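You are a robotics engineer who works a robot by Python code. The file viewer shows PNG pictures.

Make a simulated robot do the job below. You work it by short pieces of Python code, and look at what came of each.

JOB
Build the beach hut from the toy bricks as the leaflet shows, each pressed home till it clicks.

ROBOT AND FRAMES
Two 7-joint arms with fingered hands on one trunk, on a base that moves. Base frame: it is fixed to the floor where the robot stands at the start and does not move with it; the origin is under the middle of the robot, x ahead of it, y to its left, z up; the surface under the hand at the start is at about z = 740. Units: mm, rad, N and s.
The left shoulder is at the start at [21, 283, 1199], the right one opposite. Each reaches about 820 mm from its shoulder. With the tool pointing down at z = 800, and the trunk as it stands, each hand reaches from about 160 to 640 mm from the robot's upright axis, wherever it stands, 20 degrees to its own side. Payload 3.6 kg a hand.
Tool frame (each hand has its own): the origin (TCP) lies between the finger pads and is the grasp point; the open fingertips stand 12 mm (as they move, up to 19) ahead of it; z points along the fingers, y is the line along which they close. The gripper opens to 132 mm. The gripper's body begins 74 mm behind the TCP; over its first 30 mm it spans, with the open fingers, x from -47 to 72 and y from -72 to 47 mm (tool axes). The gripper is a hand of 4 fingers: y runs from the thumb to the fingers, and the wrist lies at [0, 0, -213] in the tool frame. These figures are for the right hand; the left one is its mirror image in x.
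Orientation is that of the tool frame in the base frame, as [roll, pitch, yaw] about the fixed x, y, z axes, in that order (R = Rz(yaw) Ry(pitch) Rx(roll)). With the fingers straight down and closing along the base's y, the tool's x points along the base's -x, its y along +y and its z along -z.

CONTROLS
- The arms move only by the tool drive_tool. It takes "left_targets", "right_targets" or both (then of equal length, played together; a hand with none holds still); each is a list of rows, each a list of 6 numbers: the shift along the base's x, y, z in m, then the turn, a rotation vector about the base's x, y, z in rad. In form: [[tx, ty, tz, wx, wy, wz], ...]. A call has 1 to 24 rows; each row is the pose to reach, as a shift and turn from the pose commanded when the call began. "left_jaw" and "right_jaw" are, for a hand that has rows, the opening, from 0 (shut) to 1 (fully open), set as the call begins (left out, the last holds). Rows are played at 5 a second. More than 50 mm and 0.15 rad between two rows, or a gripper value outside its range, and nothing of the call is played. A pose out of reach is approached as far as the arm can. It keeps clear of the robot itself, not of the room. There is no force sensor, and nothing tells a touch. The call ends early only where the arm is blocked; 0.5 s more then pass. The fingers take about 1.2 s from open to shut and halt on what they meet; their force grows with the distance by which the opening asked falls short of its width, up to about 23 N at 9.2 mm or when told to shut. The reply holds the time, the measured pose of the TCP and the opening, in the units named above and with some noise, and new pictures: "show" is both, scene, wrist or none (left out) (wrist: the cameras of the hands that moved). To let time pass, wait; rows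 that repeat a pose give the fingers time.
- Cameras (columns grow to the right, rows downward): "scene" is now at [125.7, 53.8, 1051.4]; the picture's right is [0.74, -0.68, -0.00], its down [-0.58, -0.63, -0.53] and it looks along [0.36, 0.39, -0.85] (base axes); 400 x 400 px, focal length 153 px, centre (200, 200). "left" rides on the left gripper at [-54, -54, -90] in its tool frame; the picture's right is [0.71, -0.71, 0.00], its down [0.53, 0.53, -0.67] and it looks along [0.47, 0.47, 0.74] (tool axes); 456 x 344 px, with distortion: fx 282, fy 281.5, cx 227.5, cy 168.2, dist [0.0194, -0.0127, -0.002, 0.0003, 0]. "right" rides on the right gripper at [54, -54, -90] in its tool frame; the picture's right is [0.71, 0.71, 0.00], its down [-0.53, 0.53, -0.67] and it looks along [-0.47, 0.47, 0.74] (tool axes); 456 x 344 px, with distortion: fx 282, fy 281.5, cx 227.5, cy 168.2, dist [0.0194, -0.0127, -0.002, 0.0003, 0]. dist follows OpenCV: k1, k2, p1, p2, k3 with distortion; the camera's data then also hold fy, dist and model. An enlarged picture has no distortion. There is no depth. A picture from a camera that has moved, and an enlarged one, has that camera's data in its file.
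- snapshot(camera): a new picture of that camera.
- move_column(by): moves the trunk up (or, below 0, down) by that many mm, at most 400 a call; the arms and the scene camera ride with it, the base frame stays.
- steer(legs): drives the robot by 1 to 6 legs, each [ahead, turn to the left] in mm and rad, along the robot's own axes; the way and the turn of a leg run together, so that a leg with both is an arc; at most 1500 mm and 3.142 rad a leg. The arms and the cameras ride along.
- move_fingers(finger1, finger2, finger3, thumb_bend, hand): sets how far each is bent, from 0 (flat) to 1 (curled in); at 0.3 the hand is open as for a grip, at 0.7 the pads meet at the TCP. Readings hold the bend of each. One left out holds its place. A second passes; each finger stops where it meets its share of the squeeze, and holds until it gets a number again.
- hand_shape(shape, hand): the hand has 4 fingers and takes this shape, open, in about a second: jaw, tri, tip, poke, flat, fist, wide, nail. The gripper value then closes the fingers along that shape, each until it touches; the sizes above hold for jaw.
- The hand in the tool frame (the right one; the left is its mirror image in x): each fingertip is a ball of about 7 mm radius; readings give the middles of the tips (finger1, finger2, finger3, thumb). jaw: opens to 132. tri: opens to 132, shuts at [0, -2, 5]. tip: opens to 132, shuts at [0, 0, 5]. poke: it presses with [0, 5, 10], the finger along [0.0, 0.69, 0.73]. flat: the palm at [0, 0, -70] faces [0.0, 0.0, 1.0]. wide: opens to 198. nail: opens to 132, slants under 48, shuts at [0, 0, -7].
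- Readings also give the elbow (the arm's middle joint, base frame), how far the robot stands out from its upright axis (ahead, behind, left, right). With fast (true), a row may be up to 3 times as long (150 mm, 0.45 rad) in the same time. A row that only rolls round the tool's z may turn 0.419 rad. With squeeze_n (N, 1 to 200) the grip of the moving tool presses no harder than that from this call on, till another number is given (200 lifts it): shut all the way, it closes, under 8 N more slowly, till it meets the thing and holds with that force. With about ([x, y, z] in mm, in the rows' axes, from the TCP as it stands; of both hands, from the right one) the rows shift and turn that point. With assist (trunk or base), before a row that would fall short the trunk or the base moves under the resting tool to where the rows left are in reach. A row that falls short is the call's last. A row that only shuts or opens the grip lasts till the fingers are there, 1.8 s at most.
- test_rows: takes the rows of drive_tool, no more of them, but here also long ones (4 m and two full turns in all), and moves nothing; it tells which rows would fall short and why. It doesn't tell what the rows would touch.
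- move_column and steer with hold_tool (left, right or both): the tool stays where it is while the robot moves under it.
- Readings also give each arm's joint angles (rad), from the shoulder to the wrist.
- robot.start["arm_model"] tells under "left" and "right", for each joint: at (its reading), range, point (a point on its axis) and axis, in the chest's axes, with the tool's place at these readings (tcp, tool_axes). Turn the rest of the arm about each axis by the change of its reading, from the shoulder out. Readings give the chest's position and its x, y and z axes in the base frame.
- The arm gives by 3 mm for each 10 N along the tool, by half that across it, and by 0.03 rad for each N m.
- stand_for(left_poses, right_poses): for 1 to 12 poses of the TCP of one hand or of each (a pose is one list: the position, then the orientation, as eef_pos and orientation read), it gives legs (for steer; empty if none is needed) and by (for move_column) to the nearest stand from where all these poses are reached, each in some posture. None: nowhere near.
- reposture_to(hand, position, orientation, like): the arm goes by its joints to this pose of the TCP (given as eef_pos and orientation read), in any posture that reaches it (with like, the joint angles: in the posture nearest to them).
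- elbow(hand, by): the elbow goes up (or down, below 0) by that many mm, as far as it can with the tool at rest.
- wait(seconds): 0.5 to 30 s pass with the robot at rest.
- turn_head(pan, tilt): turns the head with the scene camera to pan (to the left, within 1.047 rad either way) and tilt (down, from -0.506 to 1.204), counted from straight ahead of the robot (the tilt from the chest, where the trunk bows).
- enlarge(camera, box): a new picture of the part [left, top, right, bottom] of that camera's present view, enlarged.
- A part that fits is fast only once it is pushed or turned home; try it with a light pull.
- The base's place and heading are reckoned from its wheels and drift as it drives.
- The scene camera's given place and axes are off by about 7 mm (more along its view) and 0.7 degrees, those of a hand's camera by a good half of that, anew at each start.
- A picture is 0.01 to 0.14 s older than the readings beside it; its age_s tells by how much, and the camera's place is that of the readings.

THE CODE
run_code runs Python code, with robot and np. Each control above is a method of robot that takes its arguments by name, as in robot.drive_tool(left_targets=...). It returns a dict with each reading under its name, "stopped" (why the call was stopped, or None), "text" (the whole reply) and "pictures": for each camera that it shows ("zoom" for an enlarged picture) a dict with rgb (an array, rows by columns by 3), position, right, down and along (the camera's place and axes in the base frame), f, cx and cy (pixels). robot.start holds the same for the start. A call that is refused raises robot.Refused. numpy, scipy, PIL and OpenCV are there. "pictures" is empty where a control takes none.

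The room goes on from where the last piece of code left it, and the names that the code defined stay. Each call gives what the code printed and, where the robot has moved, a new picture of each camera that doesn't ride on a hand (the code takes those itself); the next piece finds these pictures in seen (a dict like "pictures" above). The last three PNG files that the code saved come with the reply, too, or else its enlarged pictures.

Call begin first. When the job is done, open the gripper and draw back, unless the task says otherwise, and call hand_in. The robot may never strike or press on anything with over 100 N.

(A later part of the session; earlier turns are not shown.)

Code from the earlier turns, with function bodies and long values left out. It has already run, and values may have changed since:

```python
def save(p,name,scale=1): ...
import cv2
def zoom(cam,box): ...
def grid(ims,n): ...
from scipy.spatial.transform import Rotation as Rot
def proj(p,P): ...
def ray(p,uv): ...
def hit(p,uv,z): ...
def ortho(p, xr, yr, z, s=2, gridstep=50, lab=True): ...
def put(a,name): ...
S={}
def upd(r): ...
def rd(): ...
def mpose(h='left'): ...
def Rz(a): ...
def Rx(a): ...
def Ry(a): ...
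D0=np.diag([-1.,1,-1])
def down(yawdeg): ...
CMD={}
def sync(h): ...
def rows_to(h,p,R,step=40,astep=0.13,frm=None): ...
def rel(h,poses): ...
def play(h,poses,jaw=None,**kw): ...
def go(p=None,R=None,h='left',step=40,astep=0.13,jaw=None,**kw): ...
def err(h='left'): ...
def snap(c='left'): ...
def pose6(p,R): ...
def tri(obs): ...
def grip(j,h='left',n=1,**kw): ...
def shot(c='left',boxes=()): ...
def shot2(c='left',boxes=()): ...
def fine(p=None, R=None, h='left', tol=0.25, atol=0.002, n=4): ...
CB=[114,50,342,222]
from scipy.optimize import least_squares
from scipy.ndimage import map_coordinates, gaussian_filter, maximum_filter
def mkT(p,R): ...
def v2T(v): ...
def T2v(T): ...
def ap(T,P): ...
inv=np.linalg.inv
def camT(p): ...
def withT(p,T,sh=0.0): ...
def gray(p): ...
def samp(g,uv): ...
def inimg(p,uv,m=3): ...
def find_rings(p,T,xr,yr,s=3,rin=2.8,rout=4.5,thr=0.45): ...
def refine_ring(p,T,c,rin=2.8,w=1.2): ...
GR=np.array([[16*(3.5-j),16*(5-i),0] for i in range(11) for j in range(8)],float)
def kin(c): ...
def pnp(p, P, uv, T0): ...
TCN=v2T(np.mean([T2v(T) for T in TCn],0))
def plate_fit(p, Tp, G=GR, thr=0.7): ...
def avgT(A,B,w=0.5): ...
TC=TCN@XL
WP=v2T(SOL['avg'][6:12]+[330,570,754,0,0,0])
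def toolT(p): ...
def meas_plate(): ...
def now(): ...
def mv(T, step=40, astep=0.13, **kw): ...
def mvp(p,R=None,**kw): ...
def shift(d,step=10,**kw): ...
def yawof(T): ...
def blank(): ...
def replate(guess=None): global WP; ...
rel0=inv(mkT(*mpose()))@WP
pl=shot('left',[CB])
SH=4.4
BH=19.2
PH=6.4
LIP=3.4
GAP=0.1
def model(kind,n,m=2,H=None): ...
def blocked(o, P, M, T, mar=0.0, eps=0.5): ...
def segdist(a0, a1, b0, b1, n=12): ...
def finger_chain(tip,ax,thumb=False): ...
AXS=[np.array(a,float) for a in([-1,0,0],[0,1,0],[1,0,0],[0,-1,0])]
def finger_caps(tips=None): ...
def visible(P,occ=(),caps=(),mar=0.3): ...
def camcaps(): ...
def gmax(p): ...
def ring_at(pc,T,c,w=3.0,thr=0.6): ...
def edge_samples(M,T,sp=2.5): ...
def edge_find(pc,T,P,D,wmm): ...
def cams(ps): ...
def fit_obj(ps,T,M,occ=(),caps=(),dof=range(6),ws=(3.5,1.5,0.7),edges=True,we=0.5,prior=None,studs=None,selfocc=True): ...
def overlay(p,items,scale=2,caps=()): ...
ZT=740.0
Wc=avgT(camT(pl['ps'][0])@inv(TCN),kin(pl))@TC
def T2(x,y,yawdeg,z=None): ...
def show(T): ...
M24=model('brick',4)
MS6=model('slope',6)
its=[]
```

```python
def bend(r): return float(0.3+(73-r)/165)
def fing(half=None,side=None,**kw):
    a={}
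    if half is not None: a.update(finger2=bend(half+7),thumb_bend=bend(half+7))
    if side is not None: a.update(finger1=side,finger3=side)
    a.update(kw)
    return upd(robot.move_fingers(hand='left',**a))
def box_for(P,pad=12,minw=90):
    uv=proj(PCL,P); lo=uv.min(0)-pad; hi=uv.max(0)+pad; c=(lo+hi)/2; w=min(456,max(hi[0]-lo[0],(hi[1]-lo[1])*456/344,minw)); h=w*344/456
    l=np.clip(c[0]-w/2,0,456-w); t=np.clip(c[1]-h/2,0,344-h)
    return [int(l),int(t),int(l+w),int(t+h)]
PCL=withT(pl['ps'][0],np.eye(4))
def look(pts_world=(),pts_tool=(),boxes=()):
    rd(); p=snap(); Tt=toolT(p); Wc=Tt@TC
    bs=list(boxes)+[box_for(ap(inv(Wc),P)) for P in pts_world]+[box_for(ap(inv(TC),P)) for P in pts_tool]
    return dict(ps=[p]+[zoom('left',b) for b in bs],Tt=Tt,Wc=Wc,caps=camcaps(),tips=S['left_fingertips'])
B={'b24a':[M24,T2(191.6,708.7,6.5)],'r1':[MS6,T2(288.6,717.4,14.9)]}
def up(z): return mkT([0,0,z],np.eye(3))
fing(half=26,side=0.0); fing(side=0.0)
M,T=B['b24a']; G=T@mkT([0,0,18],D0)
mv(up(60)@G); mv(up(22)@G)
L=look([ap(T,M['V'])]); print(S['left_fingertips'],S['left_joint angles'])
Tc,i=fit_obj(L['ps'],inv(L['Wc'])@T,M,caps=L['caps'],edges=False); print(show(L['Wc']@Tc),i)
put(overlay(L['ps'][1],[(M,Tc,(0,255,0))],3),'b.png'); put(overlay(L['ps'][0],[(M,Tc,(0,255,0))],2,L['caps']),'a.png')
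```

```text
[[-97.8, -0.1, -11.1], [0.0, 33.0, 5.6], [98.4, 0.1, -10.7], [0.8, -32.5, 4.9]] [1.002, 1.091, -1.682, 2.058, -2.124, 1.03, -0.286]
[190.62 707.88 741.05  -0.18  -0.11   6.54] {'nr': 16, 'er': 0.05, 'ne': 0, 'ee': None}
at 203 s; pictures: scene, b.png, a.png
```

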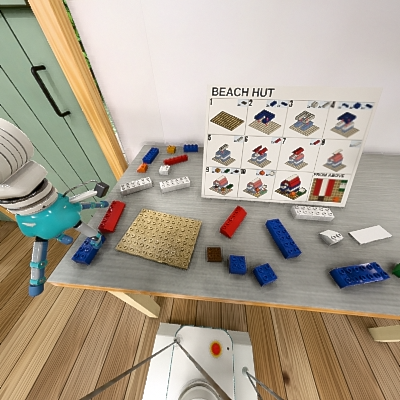

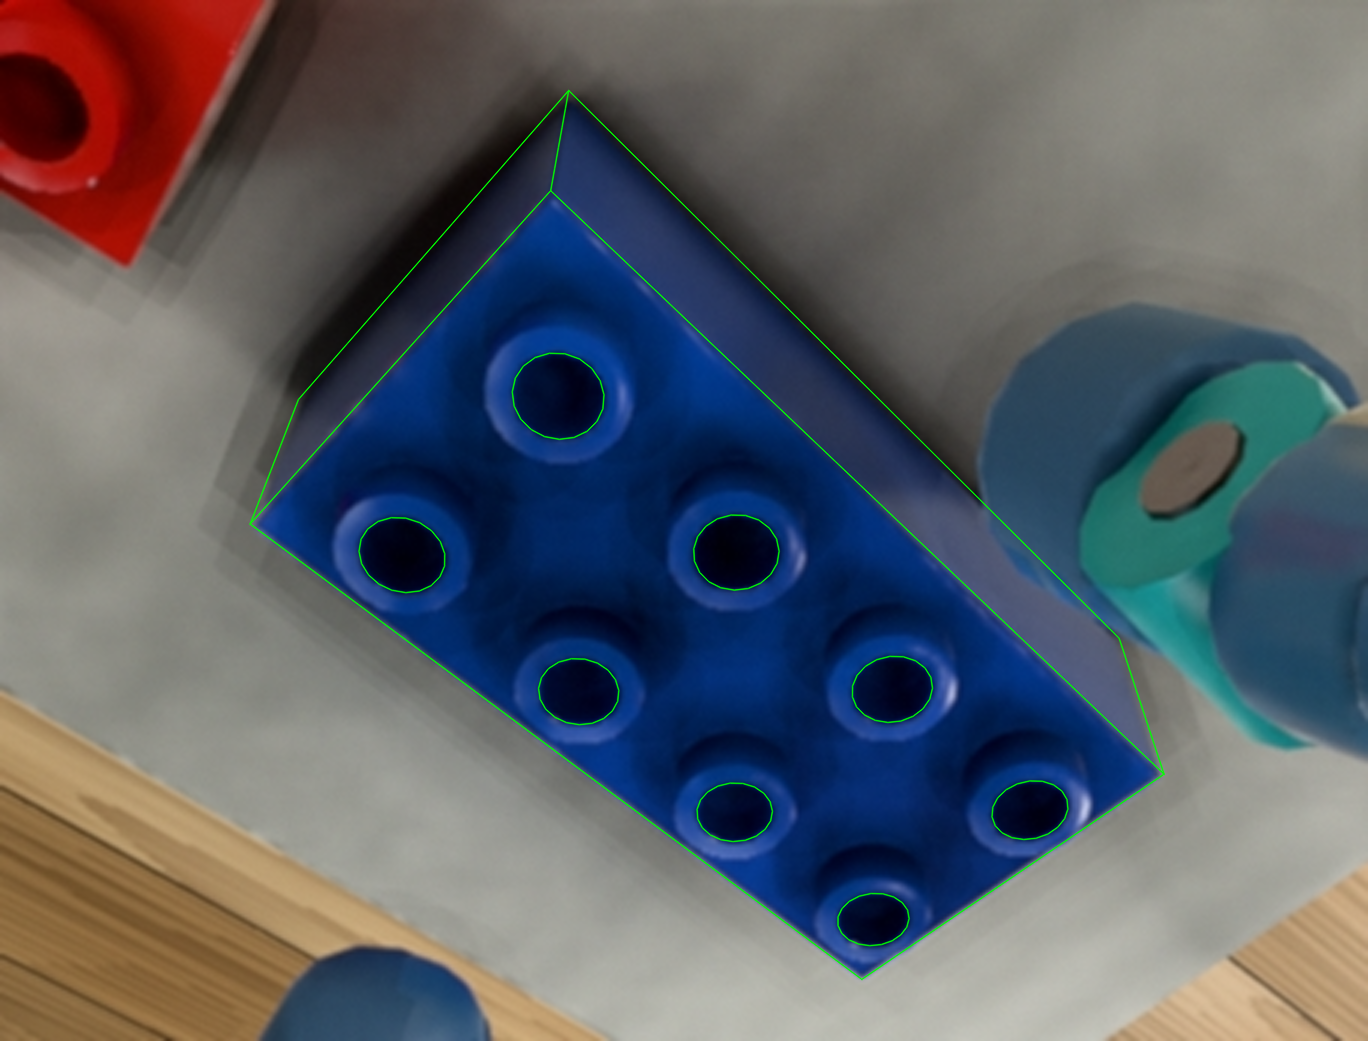

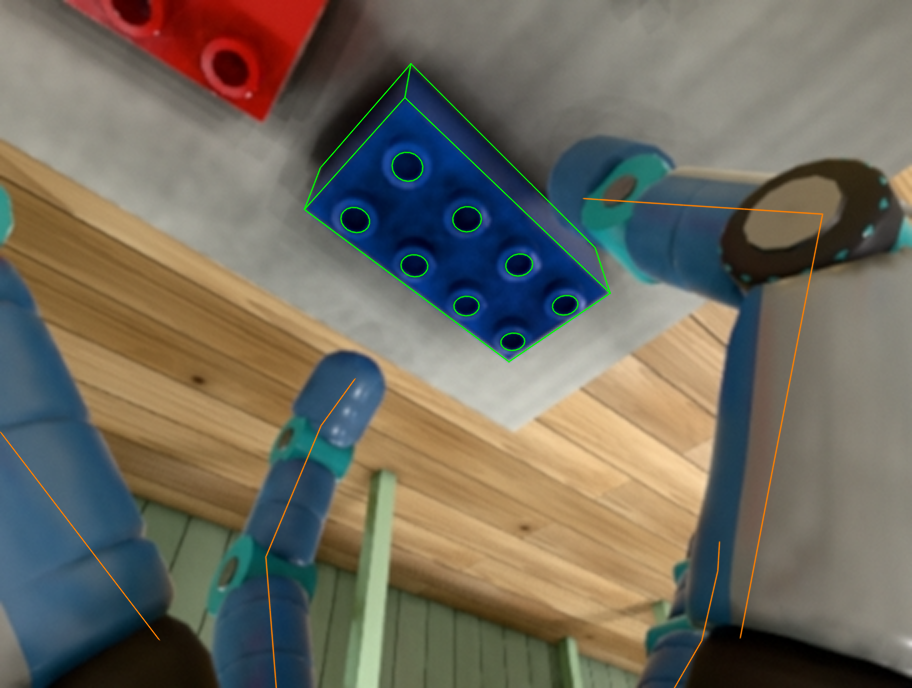

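```python
ZT=740.7
upd(robot.hand_shape(shape='wide',hand='left')); rd(); fing(half=24); rd(); print(S['left_fingertips'])
L=look([ap(T,M['V'])])
Tc,i=fit_obj(L['ps'],inv(L['Wc'])@T,M,caps=L['caps'],edges=False); T=L['Wc']@Tc; print(show(T),i)
def flat(T,z=None): return mkT([T[0,3],T[1,3],T[2,3] if z is None else z],Rz(yawof(T)))
def delta(Tnow,Tgoal,step=5,astep=0.05,**kw):
    # command the change that takes the (measured) tool pose Tnow to Tgoal
    p,R=CMD['left']; dR=Tgoal[:3,:3]@Tnow[:3,:3].T
    return go(p+Tgoal[:3,3]-Tnow[:3,3],dR@R,step=step,astep=astep,**kw)
G=flat(T)@mkT([0,0,18.7],D0)
delta(L['Tt'],G); 
L=look([ap(T,M['V'])])
Tc,i=fit_obj(L['ps'],inv(L['Wc'])@T,M,caps=L['caps'],edges=False); print(show(inv(TC@Tc)),i)
fing(half=0); print(S['left_fingertips'],S['left_width']); rd(); print(S['left_fingertips'])
L=look([ap(T,M['V'])])
Tc,i=fit_obj(L['ps'],inv(L['Wc'])@T,M,caps=L['caps'],edges=False); print(show(inv(TC@Tc)),i)
H=TC@Tc
shift([0,0,12],step=4); shift([0,0,30],step=10)
L=look(pts_tool=[ap(H,M['V'])])
Tc,i=fit_obj(L['ps'],inv(TC)@H,M,caps=L['caps'],edges=False); H=TC@Tc; print(show(inv(H)),i,S['left_fingertips'])
put(overlay(L['ps'][0],[(M,Tc,(0,255,0))],2,L['caps']),'a.png')
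```

```text
[[-103.9, -0.3, -17.0], [-0.3, 50.0, 10.9], [103.8, 0.6, -17.2], [0.1, -49.2, 9.1]]
[190.67 707.92 741.07  -0.12  -0.12   6.52] {'nr': 16, 'er': 0.045, 'ne': 0, 'ee': None}
[  0.66  -1.77  20.54 179.52   0.33 179.96] {'nr': 16, 'er': 0.045, 'ne': 0, 'ee': None}
[[-103.9, -0.3, -17.0], [-0.1, 39.7, 12.4], [103.8, 0.6, -17.2], [-0.6, 2.3, 0.6]] 90.1
[[-103.9, -0.3, -17.0], [-0.1, 39.7, 12.4], [103.8, 0.6, -17.2], [-0.6, 1.9, 0.3]]
[   2.42   -0.82   20.32  179.18    0.16 -179.97] {'nr': 0, 'er': None, 'ne': 0, 'ee': None}
[   2.42   -0.82   20.32  179.18    0.16 -179.97] {'nr': 0, 'er': None, 'ne': 0, 'ee': None} [[-103.9, -0.3, -17.0], [-0.1, 39.7, 12.4], [103.8, 0.6, -17.2], [-0.1, 1.0, -0.5]]
at 214 s; pictures: scene, a.png
```

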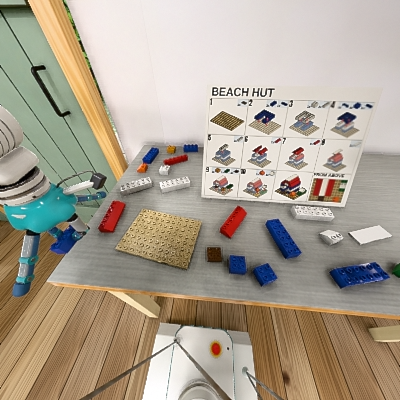

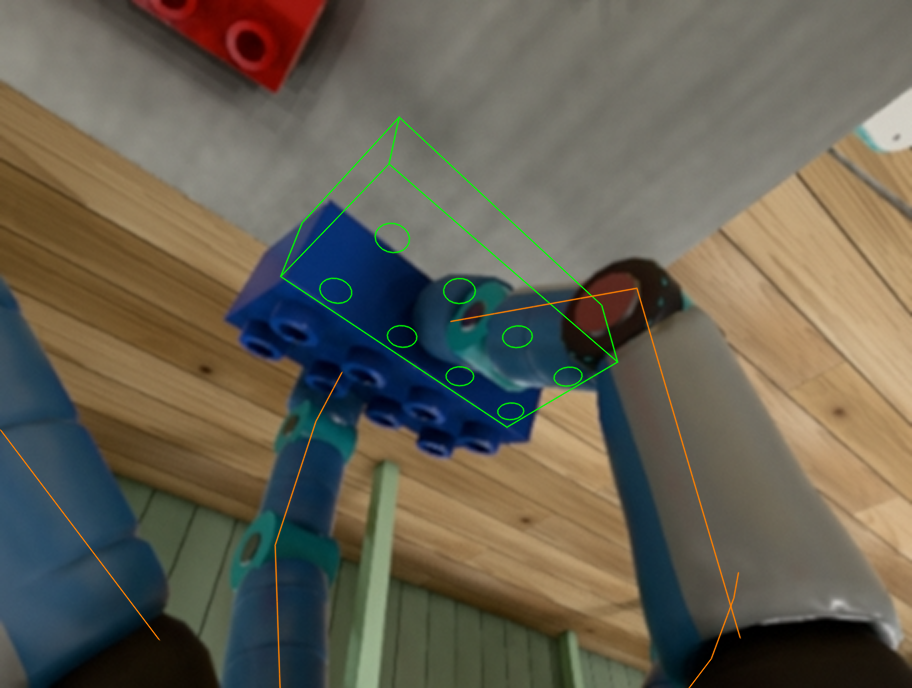

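```python
shift([0,-30,0],step=5)
L=look(boxes=[[100,70,300,240]])
best=[]
for ang in [12,18,24,30]:
  for dz in [-3,0,3]:
    for dx in [-3,0,3]:
        Hg=mkT([dx,20.3,6+dz],Rx(np.radians(ang)))@inv(mkT([0,0,11],D0))
        Tc,i=fit_obj(L['ps'][1:],inv(TC)@Hg,M,caps=L['caps'],ws=(4,2,1))
        best.append((i['nr'],-(i['ee'] or 9),Tc,i))
best.sort(key=lambda b:b[:2],reverse=True)
for b in best[:4]: print(show(TC@b[2]),b[3])
Tc=best[0][2]; H=TC@Tc; print(show(L['Tt']@H))
put(overlay(L['ps'][1],[(M,Tc,(0,255,0))],2,L['caps']),'a.png')
```

```text
[  1.31  16.03  16.3  155.81  -0.51 179.77] {'nr': 8, 'er': 0.144, 'ne': 88, 'ee': 0.075}
[  1.32  16.03  16.31 155.82  -0.53 179.79] {'nr': 8, 'er': 0.14, 'ne': 88, 'ee': 0.08}
[  1.3   16.01  16.29 155.79  -0.48 179.76] {'nr': 8, 'er': 0.144, 'ne': 88, 'ee': 0.08}
[  1.32  16.05  16.31 155.9   -0.54 179.81] {'nr': 8, 'er': 0.138, 'ne': 88, 'ee': 0.082}
[188.6  692.31 785.53 -23.69   0.26   6.73]
at 216 s; pictures: scene, a.png
```

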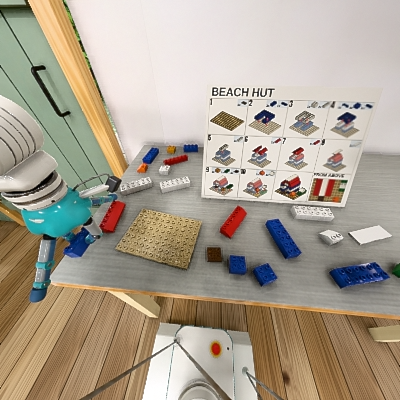

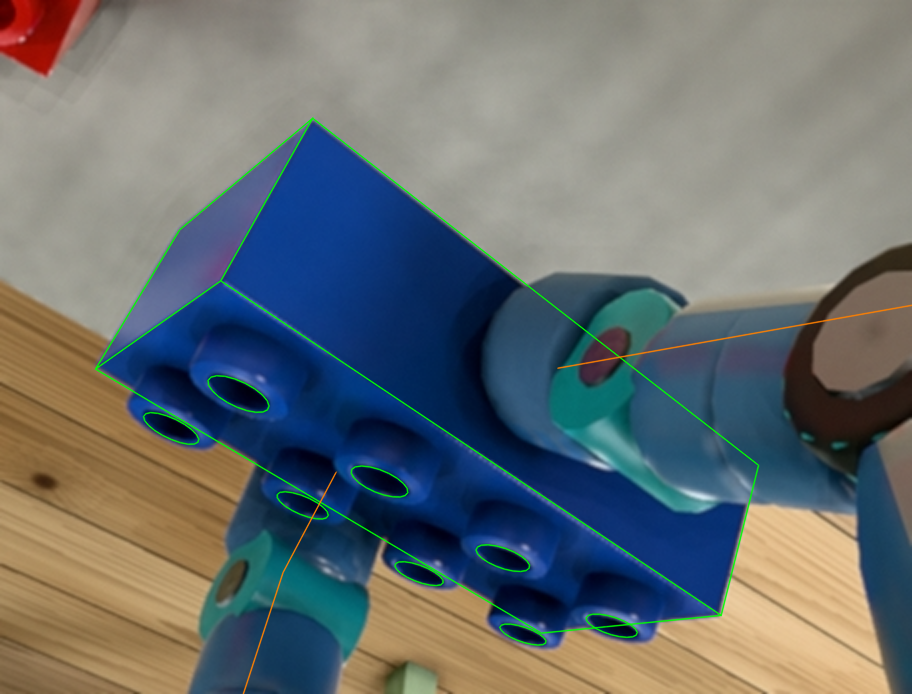

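```python
print([np.round(ap(inv(H),t),1) for t in S['left_fingertips']])
Tb=T2(183,692,5)
mv(up(25)@Tb@inv(H),step=8,astep=0.05)
L=look(pts_tool=[ap(H,M['V'])])
Tc,i=fit_obj(L['ps'][1:],inv(TC)@H,M,caps=L['caps']); H=TC@Tc; print(show(L['Tt']@H),i)
delta(L['Tt'],up(0.3)@Tb@inv(H),step=3); rd(); print(show(mkT(*mpose())@H))
fing(finger2=0.38); rd(); print(S['left_fingertips'])
shift([0,-4,1],step=2); shift([0,-2,35],step=5)
mv(up(50)@Tb@mkT([0,0,18],D0))
upd(robot.hand_shape(shape='tip',hand='left'))
L=look([ap(Tb,M['V'])])
Tc,i=fit_obj(L['ps'],inv(L['Wc'])@Tb,M,caps=L['caps']); T=L['Wc']@Tc; print(show(T),i)
put(overlay(L['ps'][0],[(M,Tc,(0,255,0))],2,L['caps']),'a.png')
```

```text
[array([104.8, -29.3,  24.4]), array([ 1.5, 20. , 13.3]), array([-102.8,  -27. ,   23.6]), array([  1.2, -20.6,   9.2])]
[181.49 691.18 767.05  -0.2   -0.11   5.12] {'nr': 8, 'er': 0.173, 'ne': 87, 'ee': 0.07}
[183.77 693.29 741.36   0.12  -0.     4.53]
[[-102.7, -0.2, -17.2], [-0.6, 58.7, 8.9], [103.0, 0.4, -16.7], [0.1, -5.7, 5.1]]
[182.29 693.69 738.67  -0.09   0.58   4.6 ] {'nr': 16, 'er': 0.13, 'ne': 256, 'ee': 0.087}
at 229 s; pictures: scene, a.png
```

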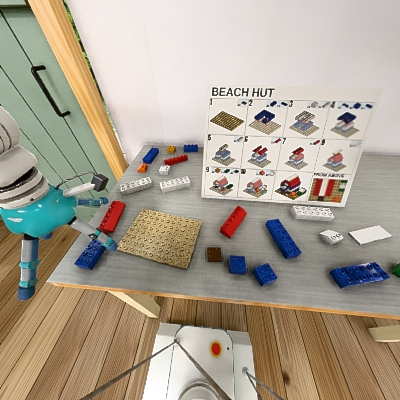

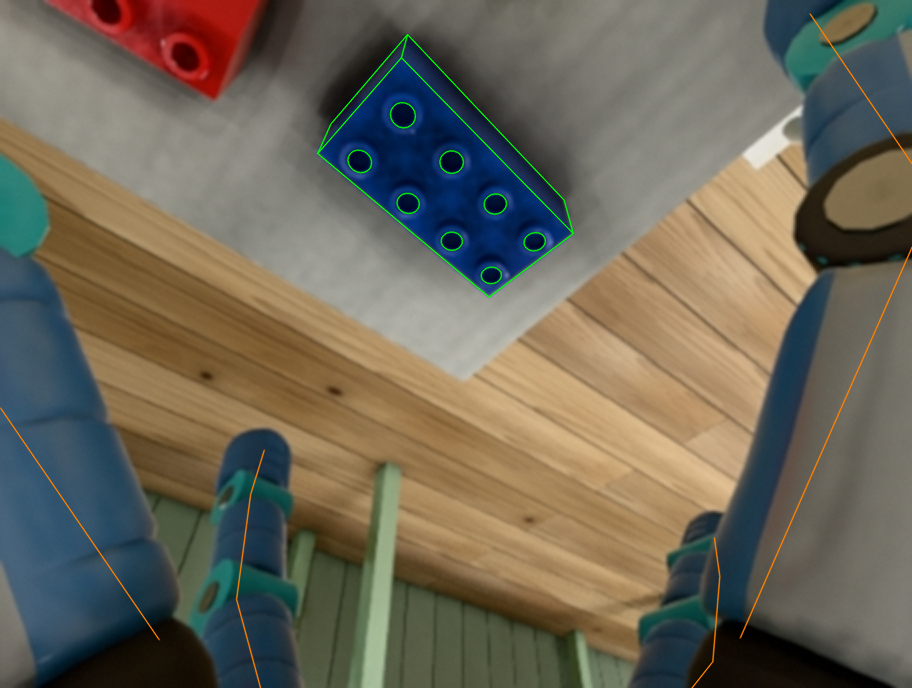

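```python
def tips(): return np.round(S['left_fingertips'],1).tolist()
for w in [48,22,48]:
    grip(w/132); print('tip',w,tips()); rd(); rd(); print('   ',tips())
fing(side=0.0); print(tips()); rd(); print(tips())
fing(half=11); print(tips()); rd(); print(tips())
fing(half=24); print(tips()); rd(); print(tips())
upd(robot.hand_shape(shape='wide',hand='left')); rd(); print(tips())
for k in range(3):
    fing(half=24); print(tips()); rd(); print('  ',tips())
fing(half=11); print(tips()); rd(); print(tips())
fing(half=24); print(tips()); rd(); print(tips())
blank()
```

```text
tip 48 [[-93.7, 0.3, -7.9], [-0.9, 26.4, 4.1], [94.1, -0.5, -8.7], [-0.4, -28.7, 4.8]]
    [[-94.3, -0.4, -7.1], [-0.1, 31.9, 5.1], [94.1, -0.5, -8.7], [0.5, -31.2, 5.2]]
tip 22 [[-97.5, 0.1, -9.9], [-0.3, 14.6, 4.2], [95.0, -0.4, -8.1], [-0.3, -17.4, 3.8]]
    [[-92.1, 0.0, -5.5], [0.3, 17.0, 5.0], [96.0, 0.7, -8.9], [-0.2, -18.0, 4.7]]
tip 48 [[-92.1, 0.0, -5.5], [-0.7, 30.7, 5.5], [96.0, 0.7, -8.9], [-0.3, -31.1, 4.7]]
    [[-92.1, 0.0, -5.5], [0.1, 31.7, 6.3], [96.0, 0.7, -8.9], [-0.3, -31.1, 4.7]]
[[-99.8, -0.2, -12.5], [0.1, 31.7, 6.3], [98.1, 0.4, -12.9], [-0.3, -31.1, 4.7]]
[[-99.8, -0.2, -12.5], [0.1, 31.7, 6.3], [98.1, 0.4, -12.9], [-0.3, -31.1, 4.7]]
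[[-99.8, -0.2, -12.5], [0.3, 17.8, 6.1], [98.1, 0.4, -12.9], [0.3, -18.8, 5.3]]
[[-99.8, -0.2, -12.5], [0.3, 17.8, 6.1], [98.1, 0.4, -12.9], [0.3, -18.8, 5.3]]
[[-99.8, -0.2, -12.5], [-0.7, 30.9, 5.9], [98.1, 0.4, -12.9], [0.3, -30.5, 5.3]]
[[-99.8, -0.2, -12.5], [-0.7, 30.9, 5.9], [98.1, 0.4, -12.9], [0.3, -30.5, 5.3]]
[[-103.7, 0.4, -16.5], [-0.2, 103.2, -16.6], [102.4, -0.5, -16.1], [-0.5, -103.8, -18.0]]
[[-103.2, 0.4, -16.4], [-0.6, 63.6, 9.6], [102.4, -0.5, -16.1], [0.7, -59.3, 10.8]]
   [[-103.2, 0.4, -16.4], [0.1, 64.7, 8.1], [102.4, -0.5, -16.1], [0.2, -52.7, 10.7]]
[[-103.5, 0.0, -17.1], [-0.3, 40.6, 9.7], [103.7, 0.2, -16.6], [-0.6, -31.1, 5.9]]
   [[-103.5, 0.0, -17.1], [0.9, 34.7, 6.6], [103.7, 0.2, -16.6], [-0.6, -31.1, 5.9]]
[[-103.5, 0.0, -17.1], [0.4, 32.6, 6.5], [104.2, -0.1, -16.9], [-0.6, -31.1, 5.9]]
   [[-103.5, 0.0, -17.1], [0.4, 32.6, 6.5], [104.2, -0.1, -16.9], [-0.6, -31.1, 5.9]]
[[-103.5, 0.0, -17.1], [-0.1, 19.3, 4.7], [104.2, -0.1, -16.9], [-0.1, -19.3, 5.9]]
[[-103.5, 0.0, -17.1], [-0.1, 18.0, 5.3], [104.2, -0.1, -16.9], [-0.1, -19.3, 5.9]]
[[-103.5, 0.0, -17.1], [0.2, 31.1, 5.8], [104.2, -0.1, -16.9], [-0.7, -31.9, 5.8]]
[[-103.5, 0.0, -17.1], [-0.1, 30.6, 5.0], [104.2, -0.1, -16.9], [-0.7, -31.9, 5.8]]
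at 249 s; pictures: scene, z.png
```

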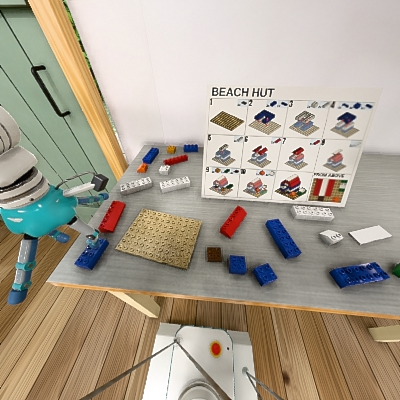

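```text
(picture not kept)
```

```python
def setpinch(half,wide=False):
    if wide: upd(robot.hand_shape(shape='wide',hand='left')); rd()
    for k in range(6):
        fing(half=half); rd(); t=np.array(S['left_fingertips'])
        if abs(t[1,1]-half-7)<1.8 and abs(t[3,1]+half+7)<1.8 and abs(t[[1,3],2]-5).max()<1.6: return True
    print('pinch not settled',tips()); return False
def find(M,T,occ=(),dof=None,edges=None):
    L=look([ap(T,M['V'])])
    if edges is None: edges=M['kind'] in('slope','tile')
    if dof is None: dof=[0,1,2,5]
    Tc,i=fit_obj(L['ps'],inv(L['Wc'])@flat(T),M,caps=L['caps'],edges=edges,dof=dof,occ=[(m,inv(L['Wc'])@t) for m,t in occ])
    L['Tc']=Tc; return L['Wc']@Tc,i,L
def inhand(M,H,edges=None,ws=(3.5,1.5,0.7),pw=()):
    L=look(pts_world=pw,pts_tool=[ap(H,M['V'])])
    if edges is None: edges=M['kind'] in('slope','tile')
    Tc,i=fit_obj(L['ps'][-1:],inv(TC)@H,M,caps=L['caps'],edges=edges,ws=ws); L['Tc']=Tc
    return TC@Tc,i,L
Gb=mkT([0,0,18.5],D0)
mv(up(22)@flat(T,ZT)@Gb)
T,i,L=find(M,flat(T,ZT)); print(show(T),i)
delta(L['Tt'],flat(T)@Gb)
T,i,L=find(M,T); print(show(inv(T)@L['Tt']),i)
fing(half=11); rd(); print(tips())
H,i,L=inhand(M,inv(Gb)); print(show(inv(H)),i)
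put(overlay(L['ps'][0],[(M,L['Tc'],(0,255,0))],2,L['caps']),'a.png')
```

```text
[183.68 693.3  740.2    0.     0.     4.34] {'nr': 16, 'er': 0.058, 'ne': 0, 'ee': None}
[  -0.53   -1.71   17.79 -179.93    0.01 -179.86] {'nr': 16, 'er': 0.048, 'ne': 0, 'ee': None}
[[-103.5, 0.0, -17.1], [0.0, 20.8, 6.1], [103.3, 0.1, -17.7], [-0.5, -18.7, 5.1]]
[  -0.3    -0.88   17.51  178.7     0.2  -179.9 ] {'nr': 8, 'er': 0.02, 'ne': 0, 'ee': None}
at 255 s; pictures: scene, a.png
```

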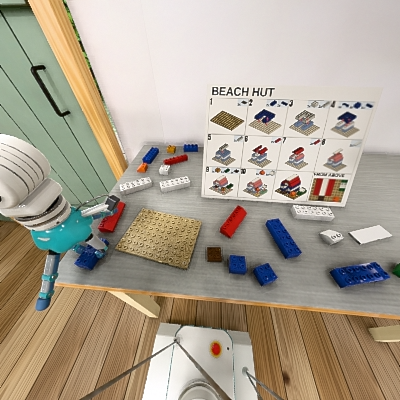

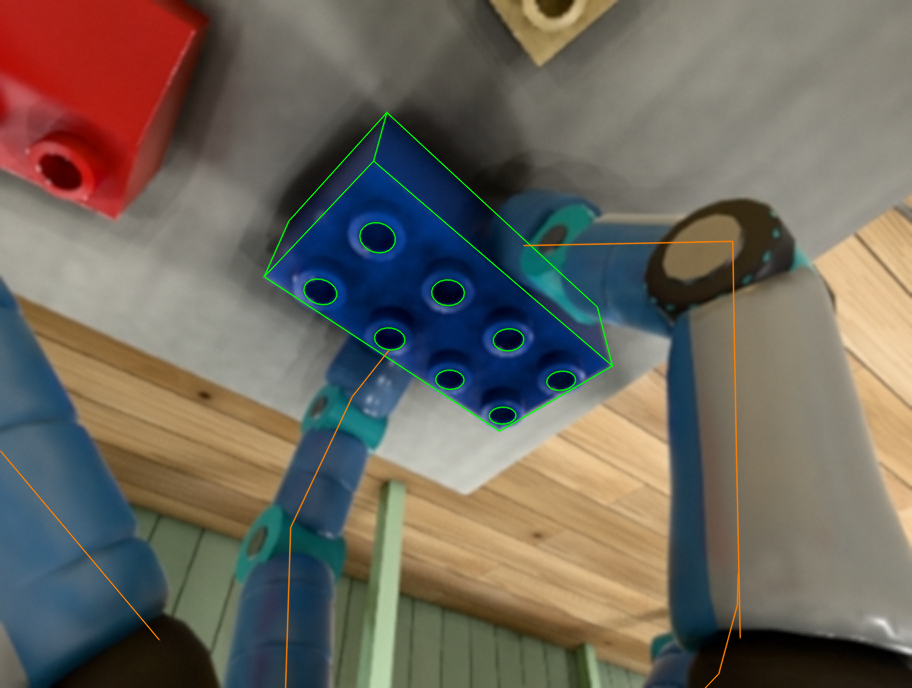

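```python
PLACED=[]
def tgt(x,y,yawdeg,level,dz=0): return mkT([x,y,-SH+level*BH+dz],Rz(np.radians(yawdeg)))
def all_studs(): return np.vstack([GR]+[ap(t,m['studs']) for n,m,t in PLACED])
def fit_struct(L,held=None,ws=(4.5,1.5,1.0),guess=None,extra=()):
    global WP
    T0=inv(L['Wc'])@(WP if guess is None else guess)
    occ=[(m,T0@t) for n,m,t in PLACED]+([(held[0],inv(TC)@held[1])] if held else [])+[(m,T0@t) for m,t in extra]
    Tc,i=fit_obj(L['ps'],T0,None,occ=occ,caps=L['caps'],studs=all_studs(),edges=False,ws=ws)
    if i['nr']>=8 and i['er']<0.3: WP=L['Wc']@Tc
    else: print('WEAK structure fit',i)
    L['Ts']=Tc
    return Tc,i
def relate(M,H,Tg,edges=None,verbose=True):
    # returns the brick's pose relative to its target
    H,i,L=inhand(M,H,edges,pw=[ap(WP@Tg,M['V']*[1.0,1.0,0]+np.sign(M['V'])*[32,32,0])])
    Ts,j=fit_struct(L,(M,H))
    E=inv(Ts@Tg)@L['Tc']
    if verbose: print('E',show(E),'hand',show(inv(H)),i['nr'],i['er'],i['ee'],'| struct',j['nr'],j['er'])
    return E,H,L
def toward(L,E,Tg,h,step=4,off=(0,0)):
    Wt=L['Wc']@L['Ts']@Tg
    Hh=TC@L['Tc']
    return delta(L['Tt'],Wt@mkT([off[0],off[1],h],np.eye(3))@inv(Hh),step=step)
def pic(L,M=None,Tg=None,name='a.png',k=0,sc=2):
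    its=[(m,L['Ts']@t,(255,255,0)) for n,m,t in PLACED[-1:]] if 'Ts' in L else []
    if M is not None: its.append((M,L['Tc'],(0,255,0)))
    im=overlay(L['ps'][k],its,sc)
    if 'Ts' in L:
        pc=cams([L['ps'][k]])[0]
        for uv in proj(pc,ap(L['Ts'],GR[[0,7,80,87]])): cv2.circle(im,tuple(int(np.clip(v,-1e4,1e4)) for v in (uv+0.5)*sc),4,(255,0,0),-1)
    put(im,name)
shift([0,0,10],step=4); shift([0,0,35],step=10)
H,i,L=inhand(M,H); print(show(inv(H)),i)
Tg=tgt(0,56,0,0)
mv(WP@Tg@up(35)@inv(H),step=20)
E,H,L=relate(M,H,Tg)
toward(L,E,Tg,10)
E,H,L=relate(M,H,Tg); pic(L,M)
```

```text
[  -0.36   -0.83   17.43  178.57    0.16 -179.88] {'nr': 8, 'er': 0.023, 'ne': 0, 'ee': None}
E [ 0.23  0.03 37.17 -0.81 -0.21  0.28] hand [  -0.34   -0.88   17.52  178.34    0.29 -179.99] 8 0.023 None | struct 44 0.032
E [-1.83 -0.59  9.58  0.19  0.31 -0.25] hand [  -0.36   -0.88   17.53  178.24    0.25 -179.97] 8 0.021 None | struct 33 0.038
at 262 s; pictures: scene, a.png
```

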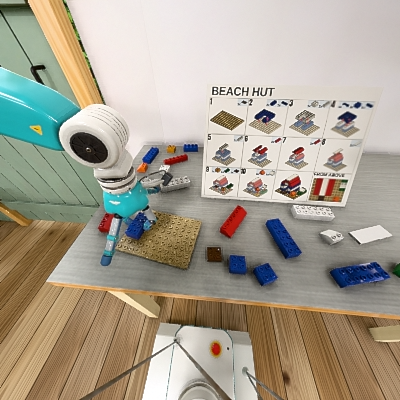

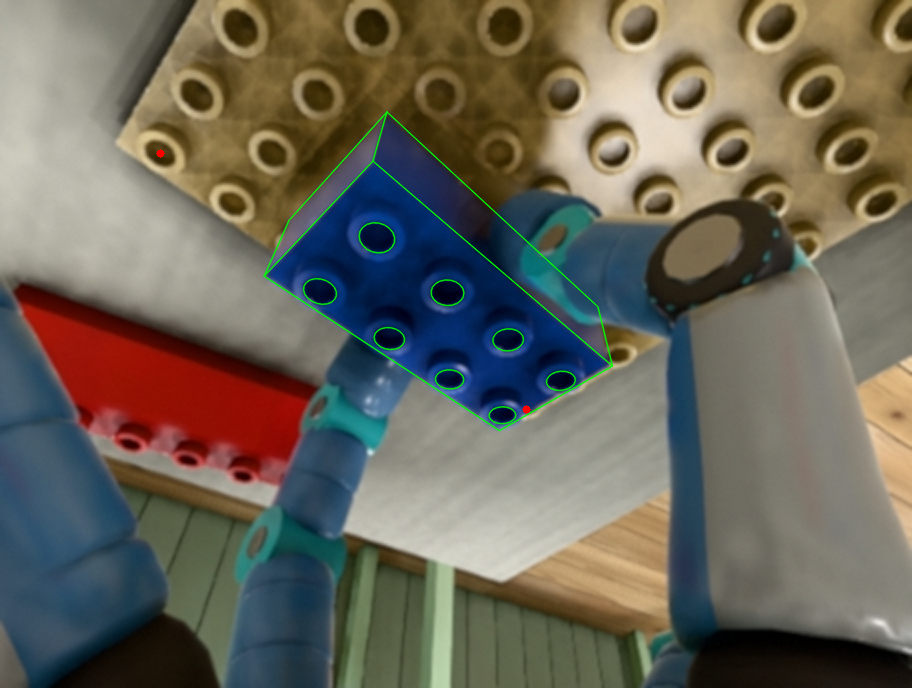

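```python
for h in [7,6,5.5]:
    toward(L,E,Tg,h); E,H,L=relate(M,H,Tg)
for k in range(4):
    if np.hypot(*E[:2,3])<0.5: break
    toward(L,E,Tg,5.5 if E[2,3]>6.2 or E[2,3]<4.9 else E[2,3]+(1 if E[2,3]<5.5 else -0.8)); E,H,L=relate(M,H,Tg)
toward(L,E,Tg,3); E,H,L=relate(M,H,Tg); print(err(),tips())
pic(L,M,k=2)
```

```text
E [ 1.19  0.15  7.45  0.34 -0.16 -0.26] hand [  -0.38   -0.86   17.51  178.25    0.23 -179.96] 8 0.022 None | struct 42 0.048
E [ 0.88 -0.26  5.61 -0.15 -0.23  0.25] hand [  -0.37   -0.86   17.5   178.25    0.23 -179.97] 8 0.023 None | struct 46 0.05
E [-1.29  0.29  5.88  0.14  0.43  0.26] hand [  -0.37   -0.86   17.51  178.23    0.23 -179.98] 8 0.018 None | struct 30 0.045
E [ 0.97 -0.52  6.1  -0.13 -0.17 -0.3 ] hand [  -0.39   -0.84   17.48  178.27    0.19 -179.93] 8 0.022 None | struct 47 0.047
E [ 0.35  0.33  5.21 -0.13 -0.15 -0.3 ] hand [  -0.39   -0.85   17.48  178.27    0.2  -179.93] 8 0.022 None | struct 39 0.048
E [-0.18  0.03  3.69  0.32 -0.01  0.14] hand [ -0.41  -1.04  17.43 178.22   0.18 179.96] 8 0.026 None | struct 44 0.046
(array([-0.86, -2.05,  3.91]), array([ 0.0036, -0.0004, -0.0024])) [[-103.5, 0.0, -17.1], [0.0, 20.8, 6.1], [103.3, 0.1, -17.7], [-0.5, -18.7, 5.1]]
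at 267 s; pictures: scene, a.png
```

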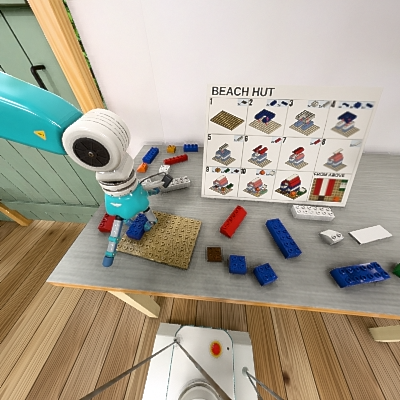

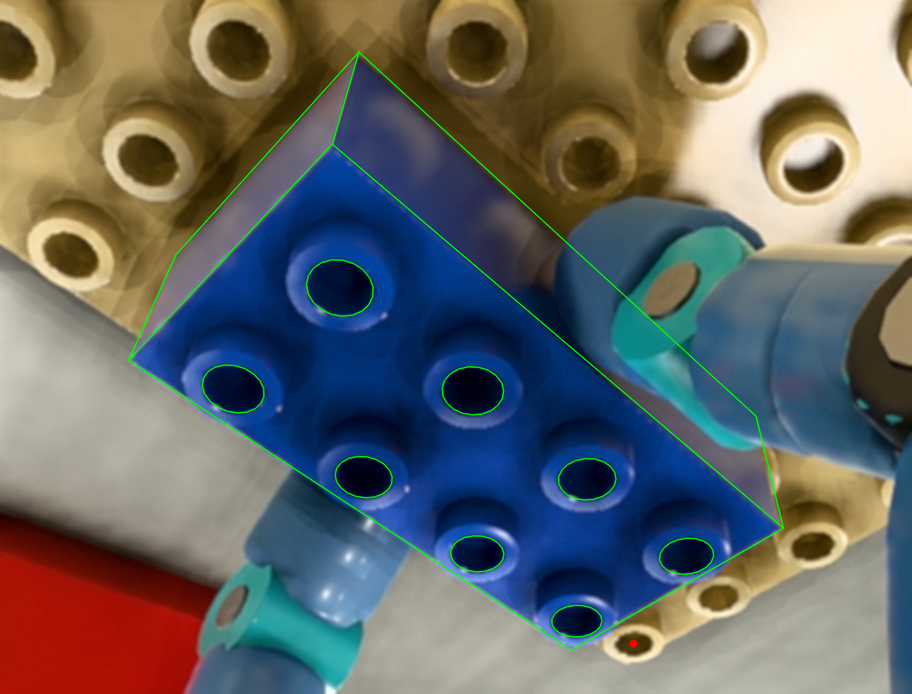

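```python
for k in range(5):
    shift([0,0,-2],step=2); E,H,L=relate(M,H,Tg); print('   ',err()[0],tips()[1::2])
    if E[2,3]<0.35: break
pic(L,M,k=2)
```

```text
E [-0.06 -0.12  3.6   1.2   0.1   0.03] hand [  -0.29    0.04   15.79  179.2     0.3  -179.98] 8 0.024 None | struct 38 0.046
    [ 0.44 -0.75  2.71] [[0.6, 20.4, 4.7], [0.4, -20.2, 7.2]]
E [-0.07 -0.1   3.42  0.11  0.15  0.09] hand [  -0.44   -0.33   13.71  178.08    0.38 -180.  ] 8 0.03 None | struct 38 0.041
    [-0.36  0.15  4.61] [[-0.1, 20.9, 5.7], [0.3, -18.9, 5.3]]
E [-0.11 -0.01  3.42  0.59  0.15  0.09] hand [  -0.24   -1.29   13.9   178.83    0.53 -179.94] 8 0.027 None | struct 38 0.047
    [ 0.14 -1.95  6.61] [[-0.1, 20.9, 5.7], [0.9, -19.2, 5.3]]
E [-0.22  0.04  3.35  0.63  0.25  0.18] hand [   0.09   -1.76   13.1   178.8     0.75 -179.98] 8 0.024 None | struct 38 0.049
    [-0.46 -1.05  7.21] [[0.6, 22.5, 4.4], [-0.2, -17.8, 5.3]]
E [-0.2   0.07  3.27  0.37  0.28  0.14] hand [  0.2   -1.67  12.94 178.43   0.72 179.92] 8 0.028 None | struct 37 0.048
    [-0.36 -2.25  8.01] [[0.4, 22.1, 6.9], [-0.6, -17.5, 4.9]]
at 273 s; pictures: scene, a.png
```

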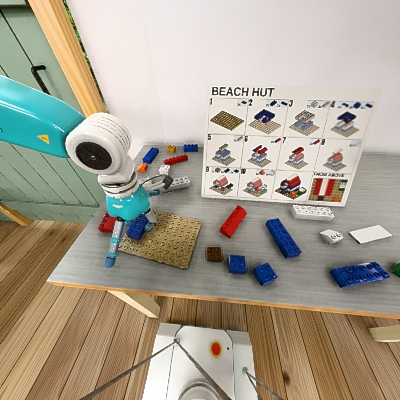

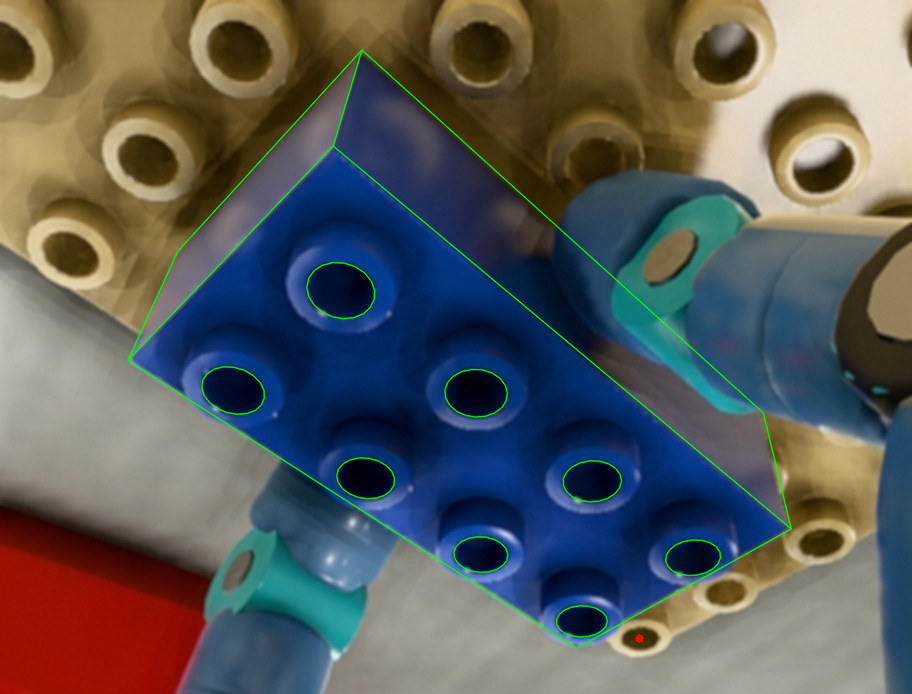

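```python
shift([0,0,3.5],step=2)
fing(half=21); rd(); print(tips())
shift([0,0,10],step=3); shift([0,0,22],step=8)
def check(M,Tg,z0=2,edges=None,verbose=True):
    # pose of a set-down brick relative to its target
    Tw=WP@Tg@up(z0)
    L=look([ap(WP@Tg,M['V']*[1.0,1.0,0]+np.sign(M['V'])*[32,32,0]),ap(Tw,M['V'])])
    Ts,j=fit_struct(L,extra=[(M,Tg@up(z0))])
    if edges is None: edges=M['kind'] in('slope','tile')
    Tc,i=fit_obj(L['ps'][1:],Ts@Tg@up(z0),M,caps=L['caps'],edges=edges,occ=[(m,Ts@t) for n,m,t in PLACED]); L['Tc']=Tc
    E=inv(Ts@Tg)@Tc
    if verbose: print('check',show(E),i['nr'],i['er'],i['ee'],'| struct',j['nr'],j['er'])
    return E,L
E,L=check(M,Tg)
upd(robot.hand_shape(shape='jaw',hand='left')); 
shift([0,0,10]); grip(0.0); rd(); print(tips())
E,L=check(M,Tg)
pic(L,M)
```

```text
[[-103.5, 0.0, -17.1], [0.4, 23.9, 5.2], [103.3, 0.1, -17.7], [-0.5, -29.2, 2.8]]
WEAK structure fit {'nr': 2, 'er': 0.069, 'ne': 0, 'ee': None}
check [ 0.  0.  2. -0.  0. -0.] 0 None None | struct 2 0.069
[[-4.9, 0.0, 5.5], [-0.3, 5.0, 5.9], [5.1, -0.4, 6.7], [0.1, -5.3, 4.8]]
WEAK structure fit {'nr': 3, 'er': 0.095, 'ne': 0, 'ee': None}
check [-0.  0.  2.  0.  0.  0.] 0 None None | struct 3 0.095
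at 286 s; pictures: scene, a.png
```

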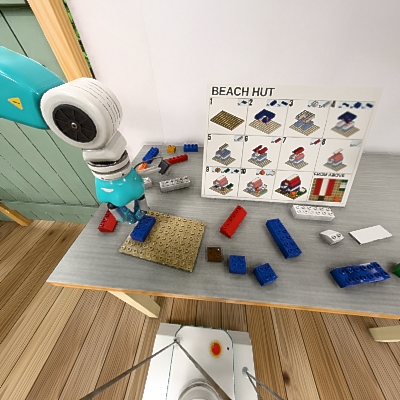

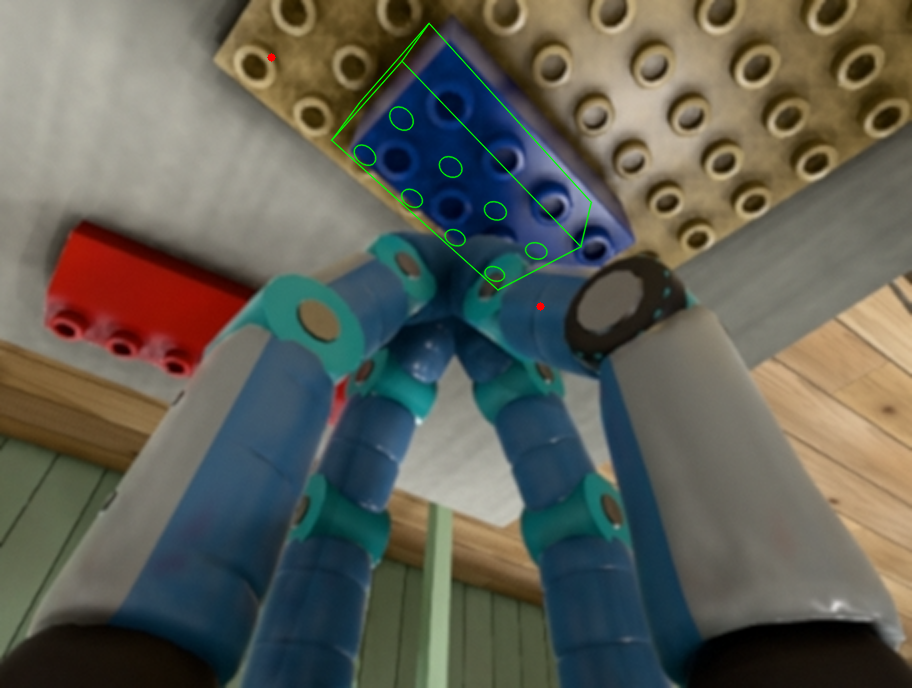

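```python
def relocate(L,rng=40,arng=15,held=None):
    global WP
    p=cams(L['ps'][:1])[0]; T0=inv(L['Wc'])@flat(WP); p['_g']=gray(L['ps'][0])
    pk=find_rings(p,T0,(-64-rng-20,64+rng+20),(-88-rng-20,88+rng+20),thr=0.7)
    uv=np.round(proj(p,ap(T0,np.c_[pk[:,:2],0*pk[:,0]]))).astype(int)
    col=cv2.blur(p['rgb'],(7,7))[uv[:,1],uv[:,0]].astype(float)
    tan=(col[:,0]>col[:,2]*1.15)&(col[:,1]>col[:,0]*0.65); P=pk[tan,:2]
    res=[]
    g=np.arange(-rng,rng+.1,1.0); DX,DY=np.meshgrid(g,g,indexing='ij'); Dd=np.stack([DX.ravel(),DY.ravel()],-1)
    for a in np.radians(np.arange(-arng,arng+.1,0.5)):
        Q=(P[None]-Dd[:,None])@Rz(a)[:2,:2]
        jx=np.clip(np.round(Q[...,0]/16+3.5),0,7); iy=np.clip(np.round(Q[...,1]/16+5),0,10)
        d2=(Q[...,0]-16*(jx-3.5))**2+(Q[...,1]-16*(iy-5))**2
        s=np.exp(-d2/6).sum(1)
        for k in np.argsort(-s)[:30]: res.append((s[k],Dd[k,0],Dd[k,1],a))
    res.sort(reverse=True); cand=[]
    for r in res:
        if all(np.hypot(r[1]-c[1],r[2]-c[2])>8 for c in cand): cand.append(r)
        if len(cand)>=6: break
    # tie-break: studs that should be seen but are not
    out=[]
    for s,dx,dy,a in cand:
        T=T0@mkT([dx,dy,0],Rz(a)); Pc=ap(T,GR)
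        occ=[(m,T@t) for n,m,t in PLACED]+([(held[0],inv(TC)@held[1])] if held else [])
        v=visible(Pc,occ,L['caps'],mar=3)&inimg(p,proj(p,Pc),14)
        Q=ap(mkT([dx,dy,0],Rz(a)),GR)[v,:2]; miss=(np.linalg.norm(Q[:,None]-P[None],axis=-1).min(1)>4).sum()
        out.append((round(s-0.5*miss,1),round(s,1),int(miss),dx,dy,round(np.degrees(a),1)))
    out.sort(reverse=True); print('relocate',len(P),[tuple(float(x) for x in o) for o in out[:3]])
    _,_,_,dx,dy,a=out[0]
    return fit_struct(L,held,guess=flat(WP)@mkT([dx,dy,0],Rz(np.radians(a))))
shift([10,-40,10]); grip(1.0)
L=look(); print(relocate(L)[1],show(WP))
E,L=check(M,Tg); pic(L,M)
```

```text
relocate 38 [(24.6, 30.6, 12.0, -2.0, -28.0, -0.5), (24.4, 32.9, 17.0, -2.0, -12.0, -0.5), (20.3, 32.8, 25.0, -2.0, 5.0, 0.0)]
{'nr': 35, 'er': 0.031, 'ne': 0, 'ee': None} [268.17 537.53 752.14  -0.16   0.03   0.03]
check [ 0.09  0.38  3.17  1.85 -0.15 -0.16] 8 0.034 None | struct 73 0.045
at 290 s; pictures: scene, a.png
```

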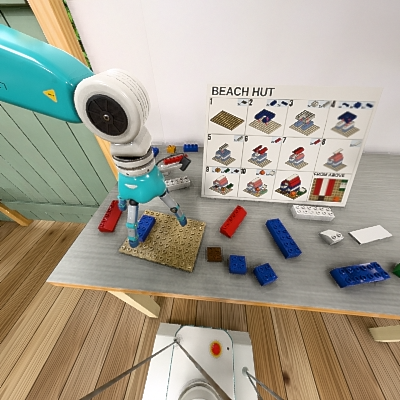

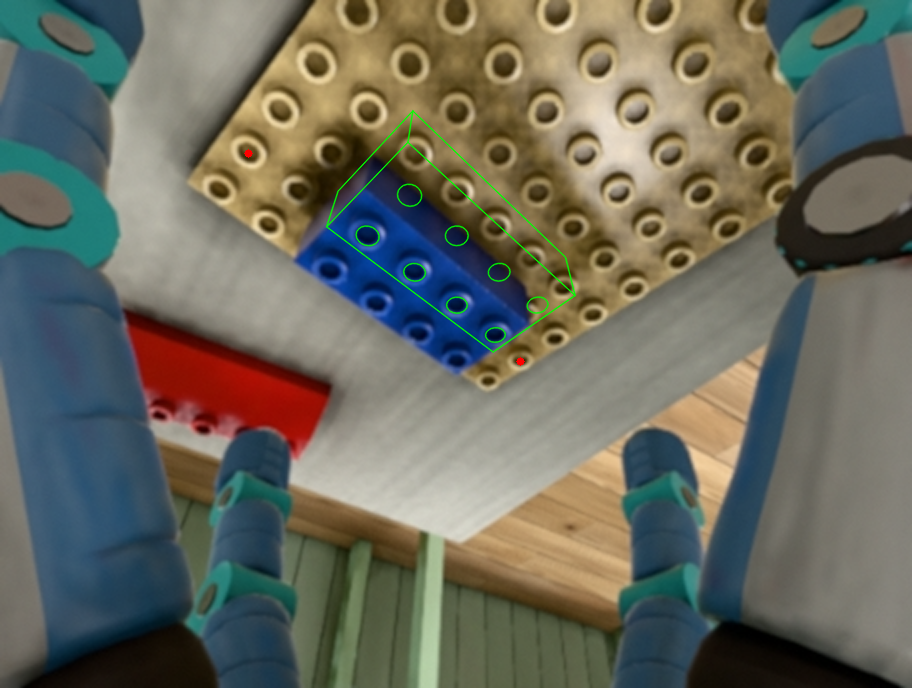

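```python
WP=WP@mkT([0,16,0],np.eye(3))
E,L=check(M,Tg); print(show(WP)); pic(L,M,name='b.png')
grip(0.0); rd()
Gp=mkT([0,0,BH+SH+12],D0)   # fingertips level with the stud tops
mv(WP@Tg@up(3.5+8)@Gp,step=15)
E,L=check(M,Tg,3)
delta(L['Tt'],WP@Tg@up(3.5)@Gp); 
E,L=check(M,Tg,3); print(show(inv(WP@Tg)@L['Tt']),tips())
z0=inv(WP@Tg)@L['Tt']; cz=0
for k in range(4):
    shift([0,0,-2],step=2); cz-=2
    E,L=check(M,Tg,E[2,3]); print('  cmd',cz,'moved',np.round((inv(WP@Tg)@L['Tt'])[:3,3]-z0[:3,3],1),tips())
pic(L,M)
```

```text
check [-0.02 -0.06  3.38  0.54  0.03 -0.01] 16 0.028 None | struct 87 0.05
[268.06 553.5  752.05  -0.02   0.13   0.06]
check [ 0.39 -0.64  3.66 -0.47 -0.47  0.29] 6 0.027 None | struct 47 0.046
check [ 0.27  0.18  2.52  1.16 -1.05  1.14] 4 0.033 None | struct 39 0.067
[  -0.01    0.05   39.24 -179.78    0.12 -179.85] [[-2.8, 0.5, 5.9], [-0.3, 6.5, 5.9], [4.4, 0.2, 6.1], [0.0, -6.6, 5.4]]
check [-0.18 -0.17  2.89  3.94 -1.21  4.52] 4 0.306 None | struct 39 0.05
  cmd -2 moved [ 0.  -0.3 -0.2] [[-2.8, 0.5, 5.9], [-0.3, 6.5, 5.9], [5.3, 0.3, 6.7], [0.0, -6.6, 5.4]]
check [-0.03  0.01  2.89 -0.    0.38 -0.58] 2 0.018 None | struct 38 0.051
  cmd -4 moved [ 0.1 -0.8 -0.5] [[-2.8, 0.5, 5.9], [-0.3, 6.5, 5.9], [5.3, 0.3, 6.7], [0.0, -6.6, 5.4]]
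check [-0.01 -0.    2.87  0.26  1.08 -1.49] 2 0.039 None | struct 39 0.057
  cmd -6 moved [ 0.3 -1.2 -0.8] [[-2.8, 0.5, 5.9], [-0.3, 6.5, 5.9], [5.3, 0.3, 6.7], [0.0, -6.6, 5.4]]
check [-0.02 -0.03  2.85  0.86  1.67 -1.97] 2 0.022 None | struct 38 0.05
  cmd -8 moved [ 0.4 -1.6 -1.1] [[-2.8, 0.5, 5.9], [-0.3, 6.5, 5.9], [5.3, 0.3, 6.7], [0.0, -6.6, 5.4]]
at 303 s; pictures: scene, b.png, a.png
```

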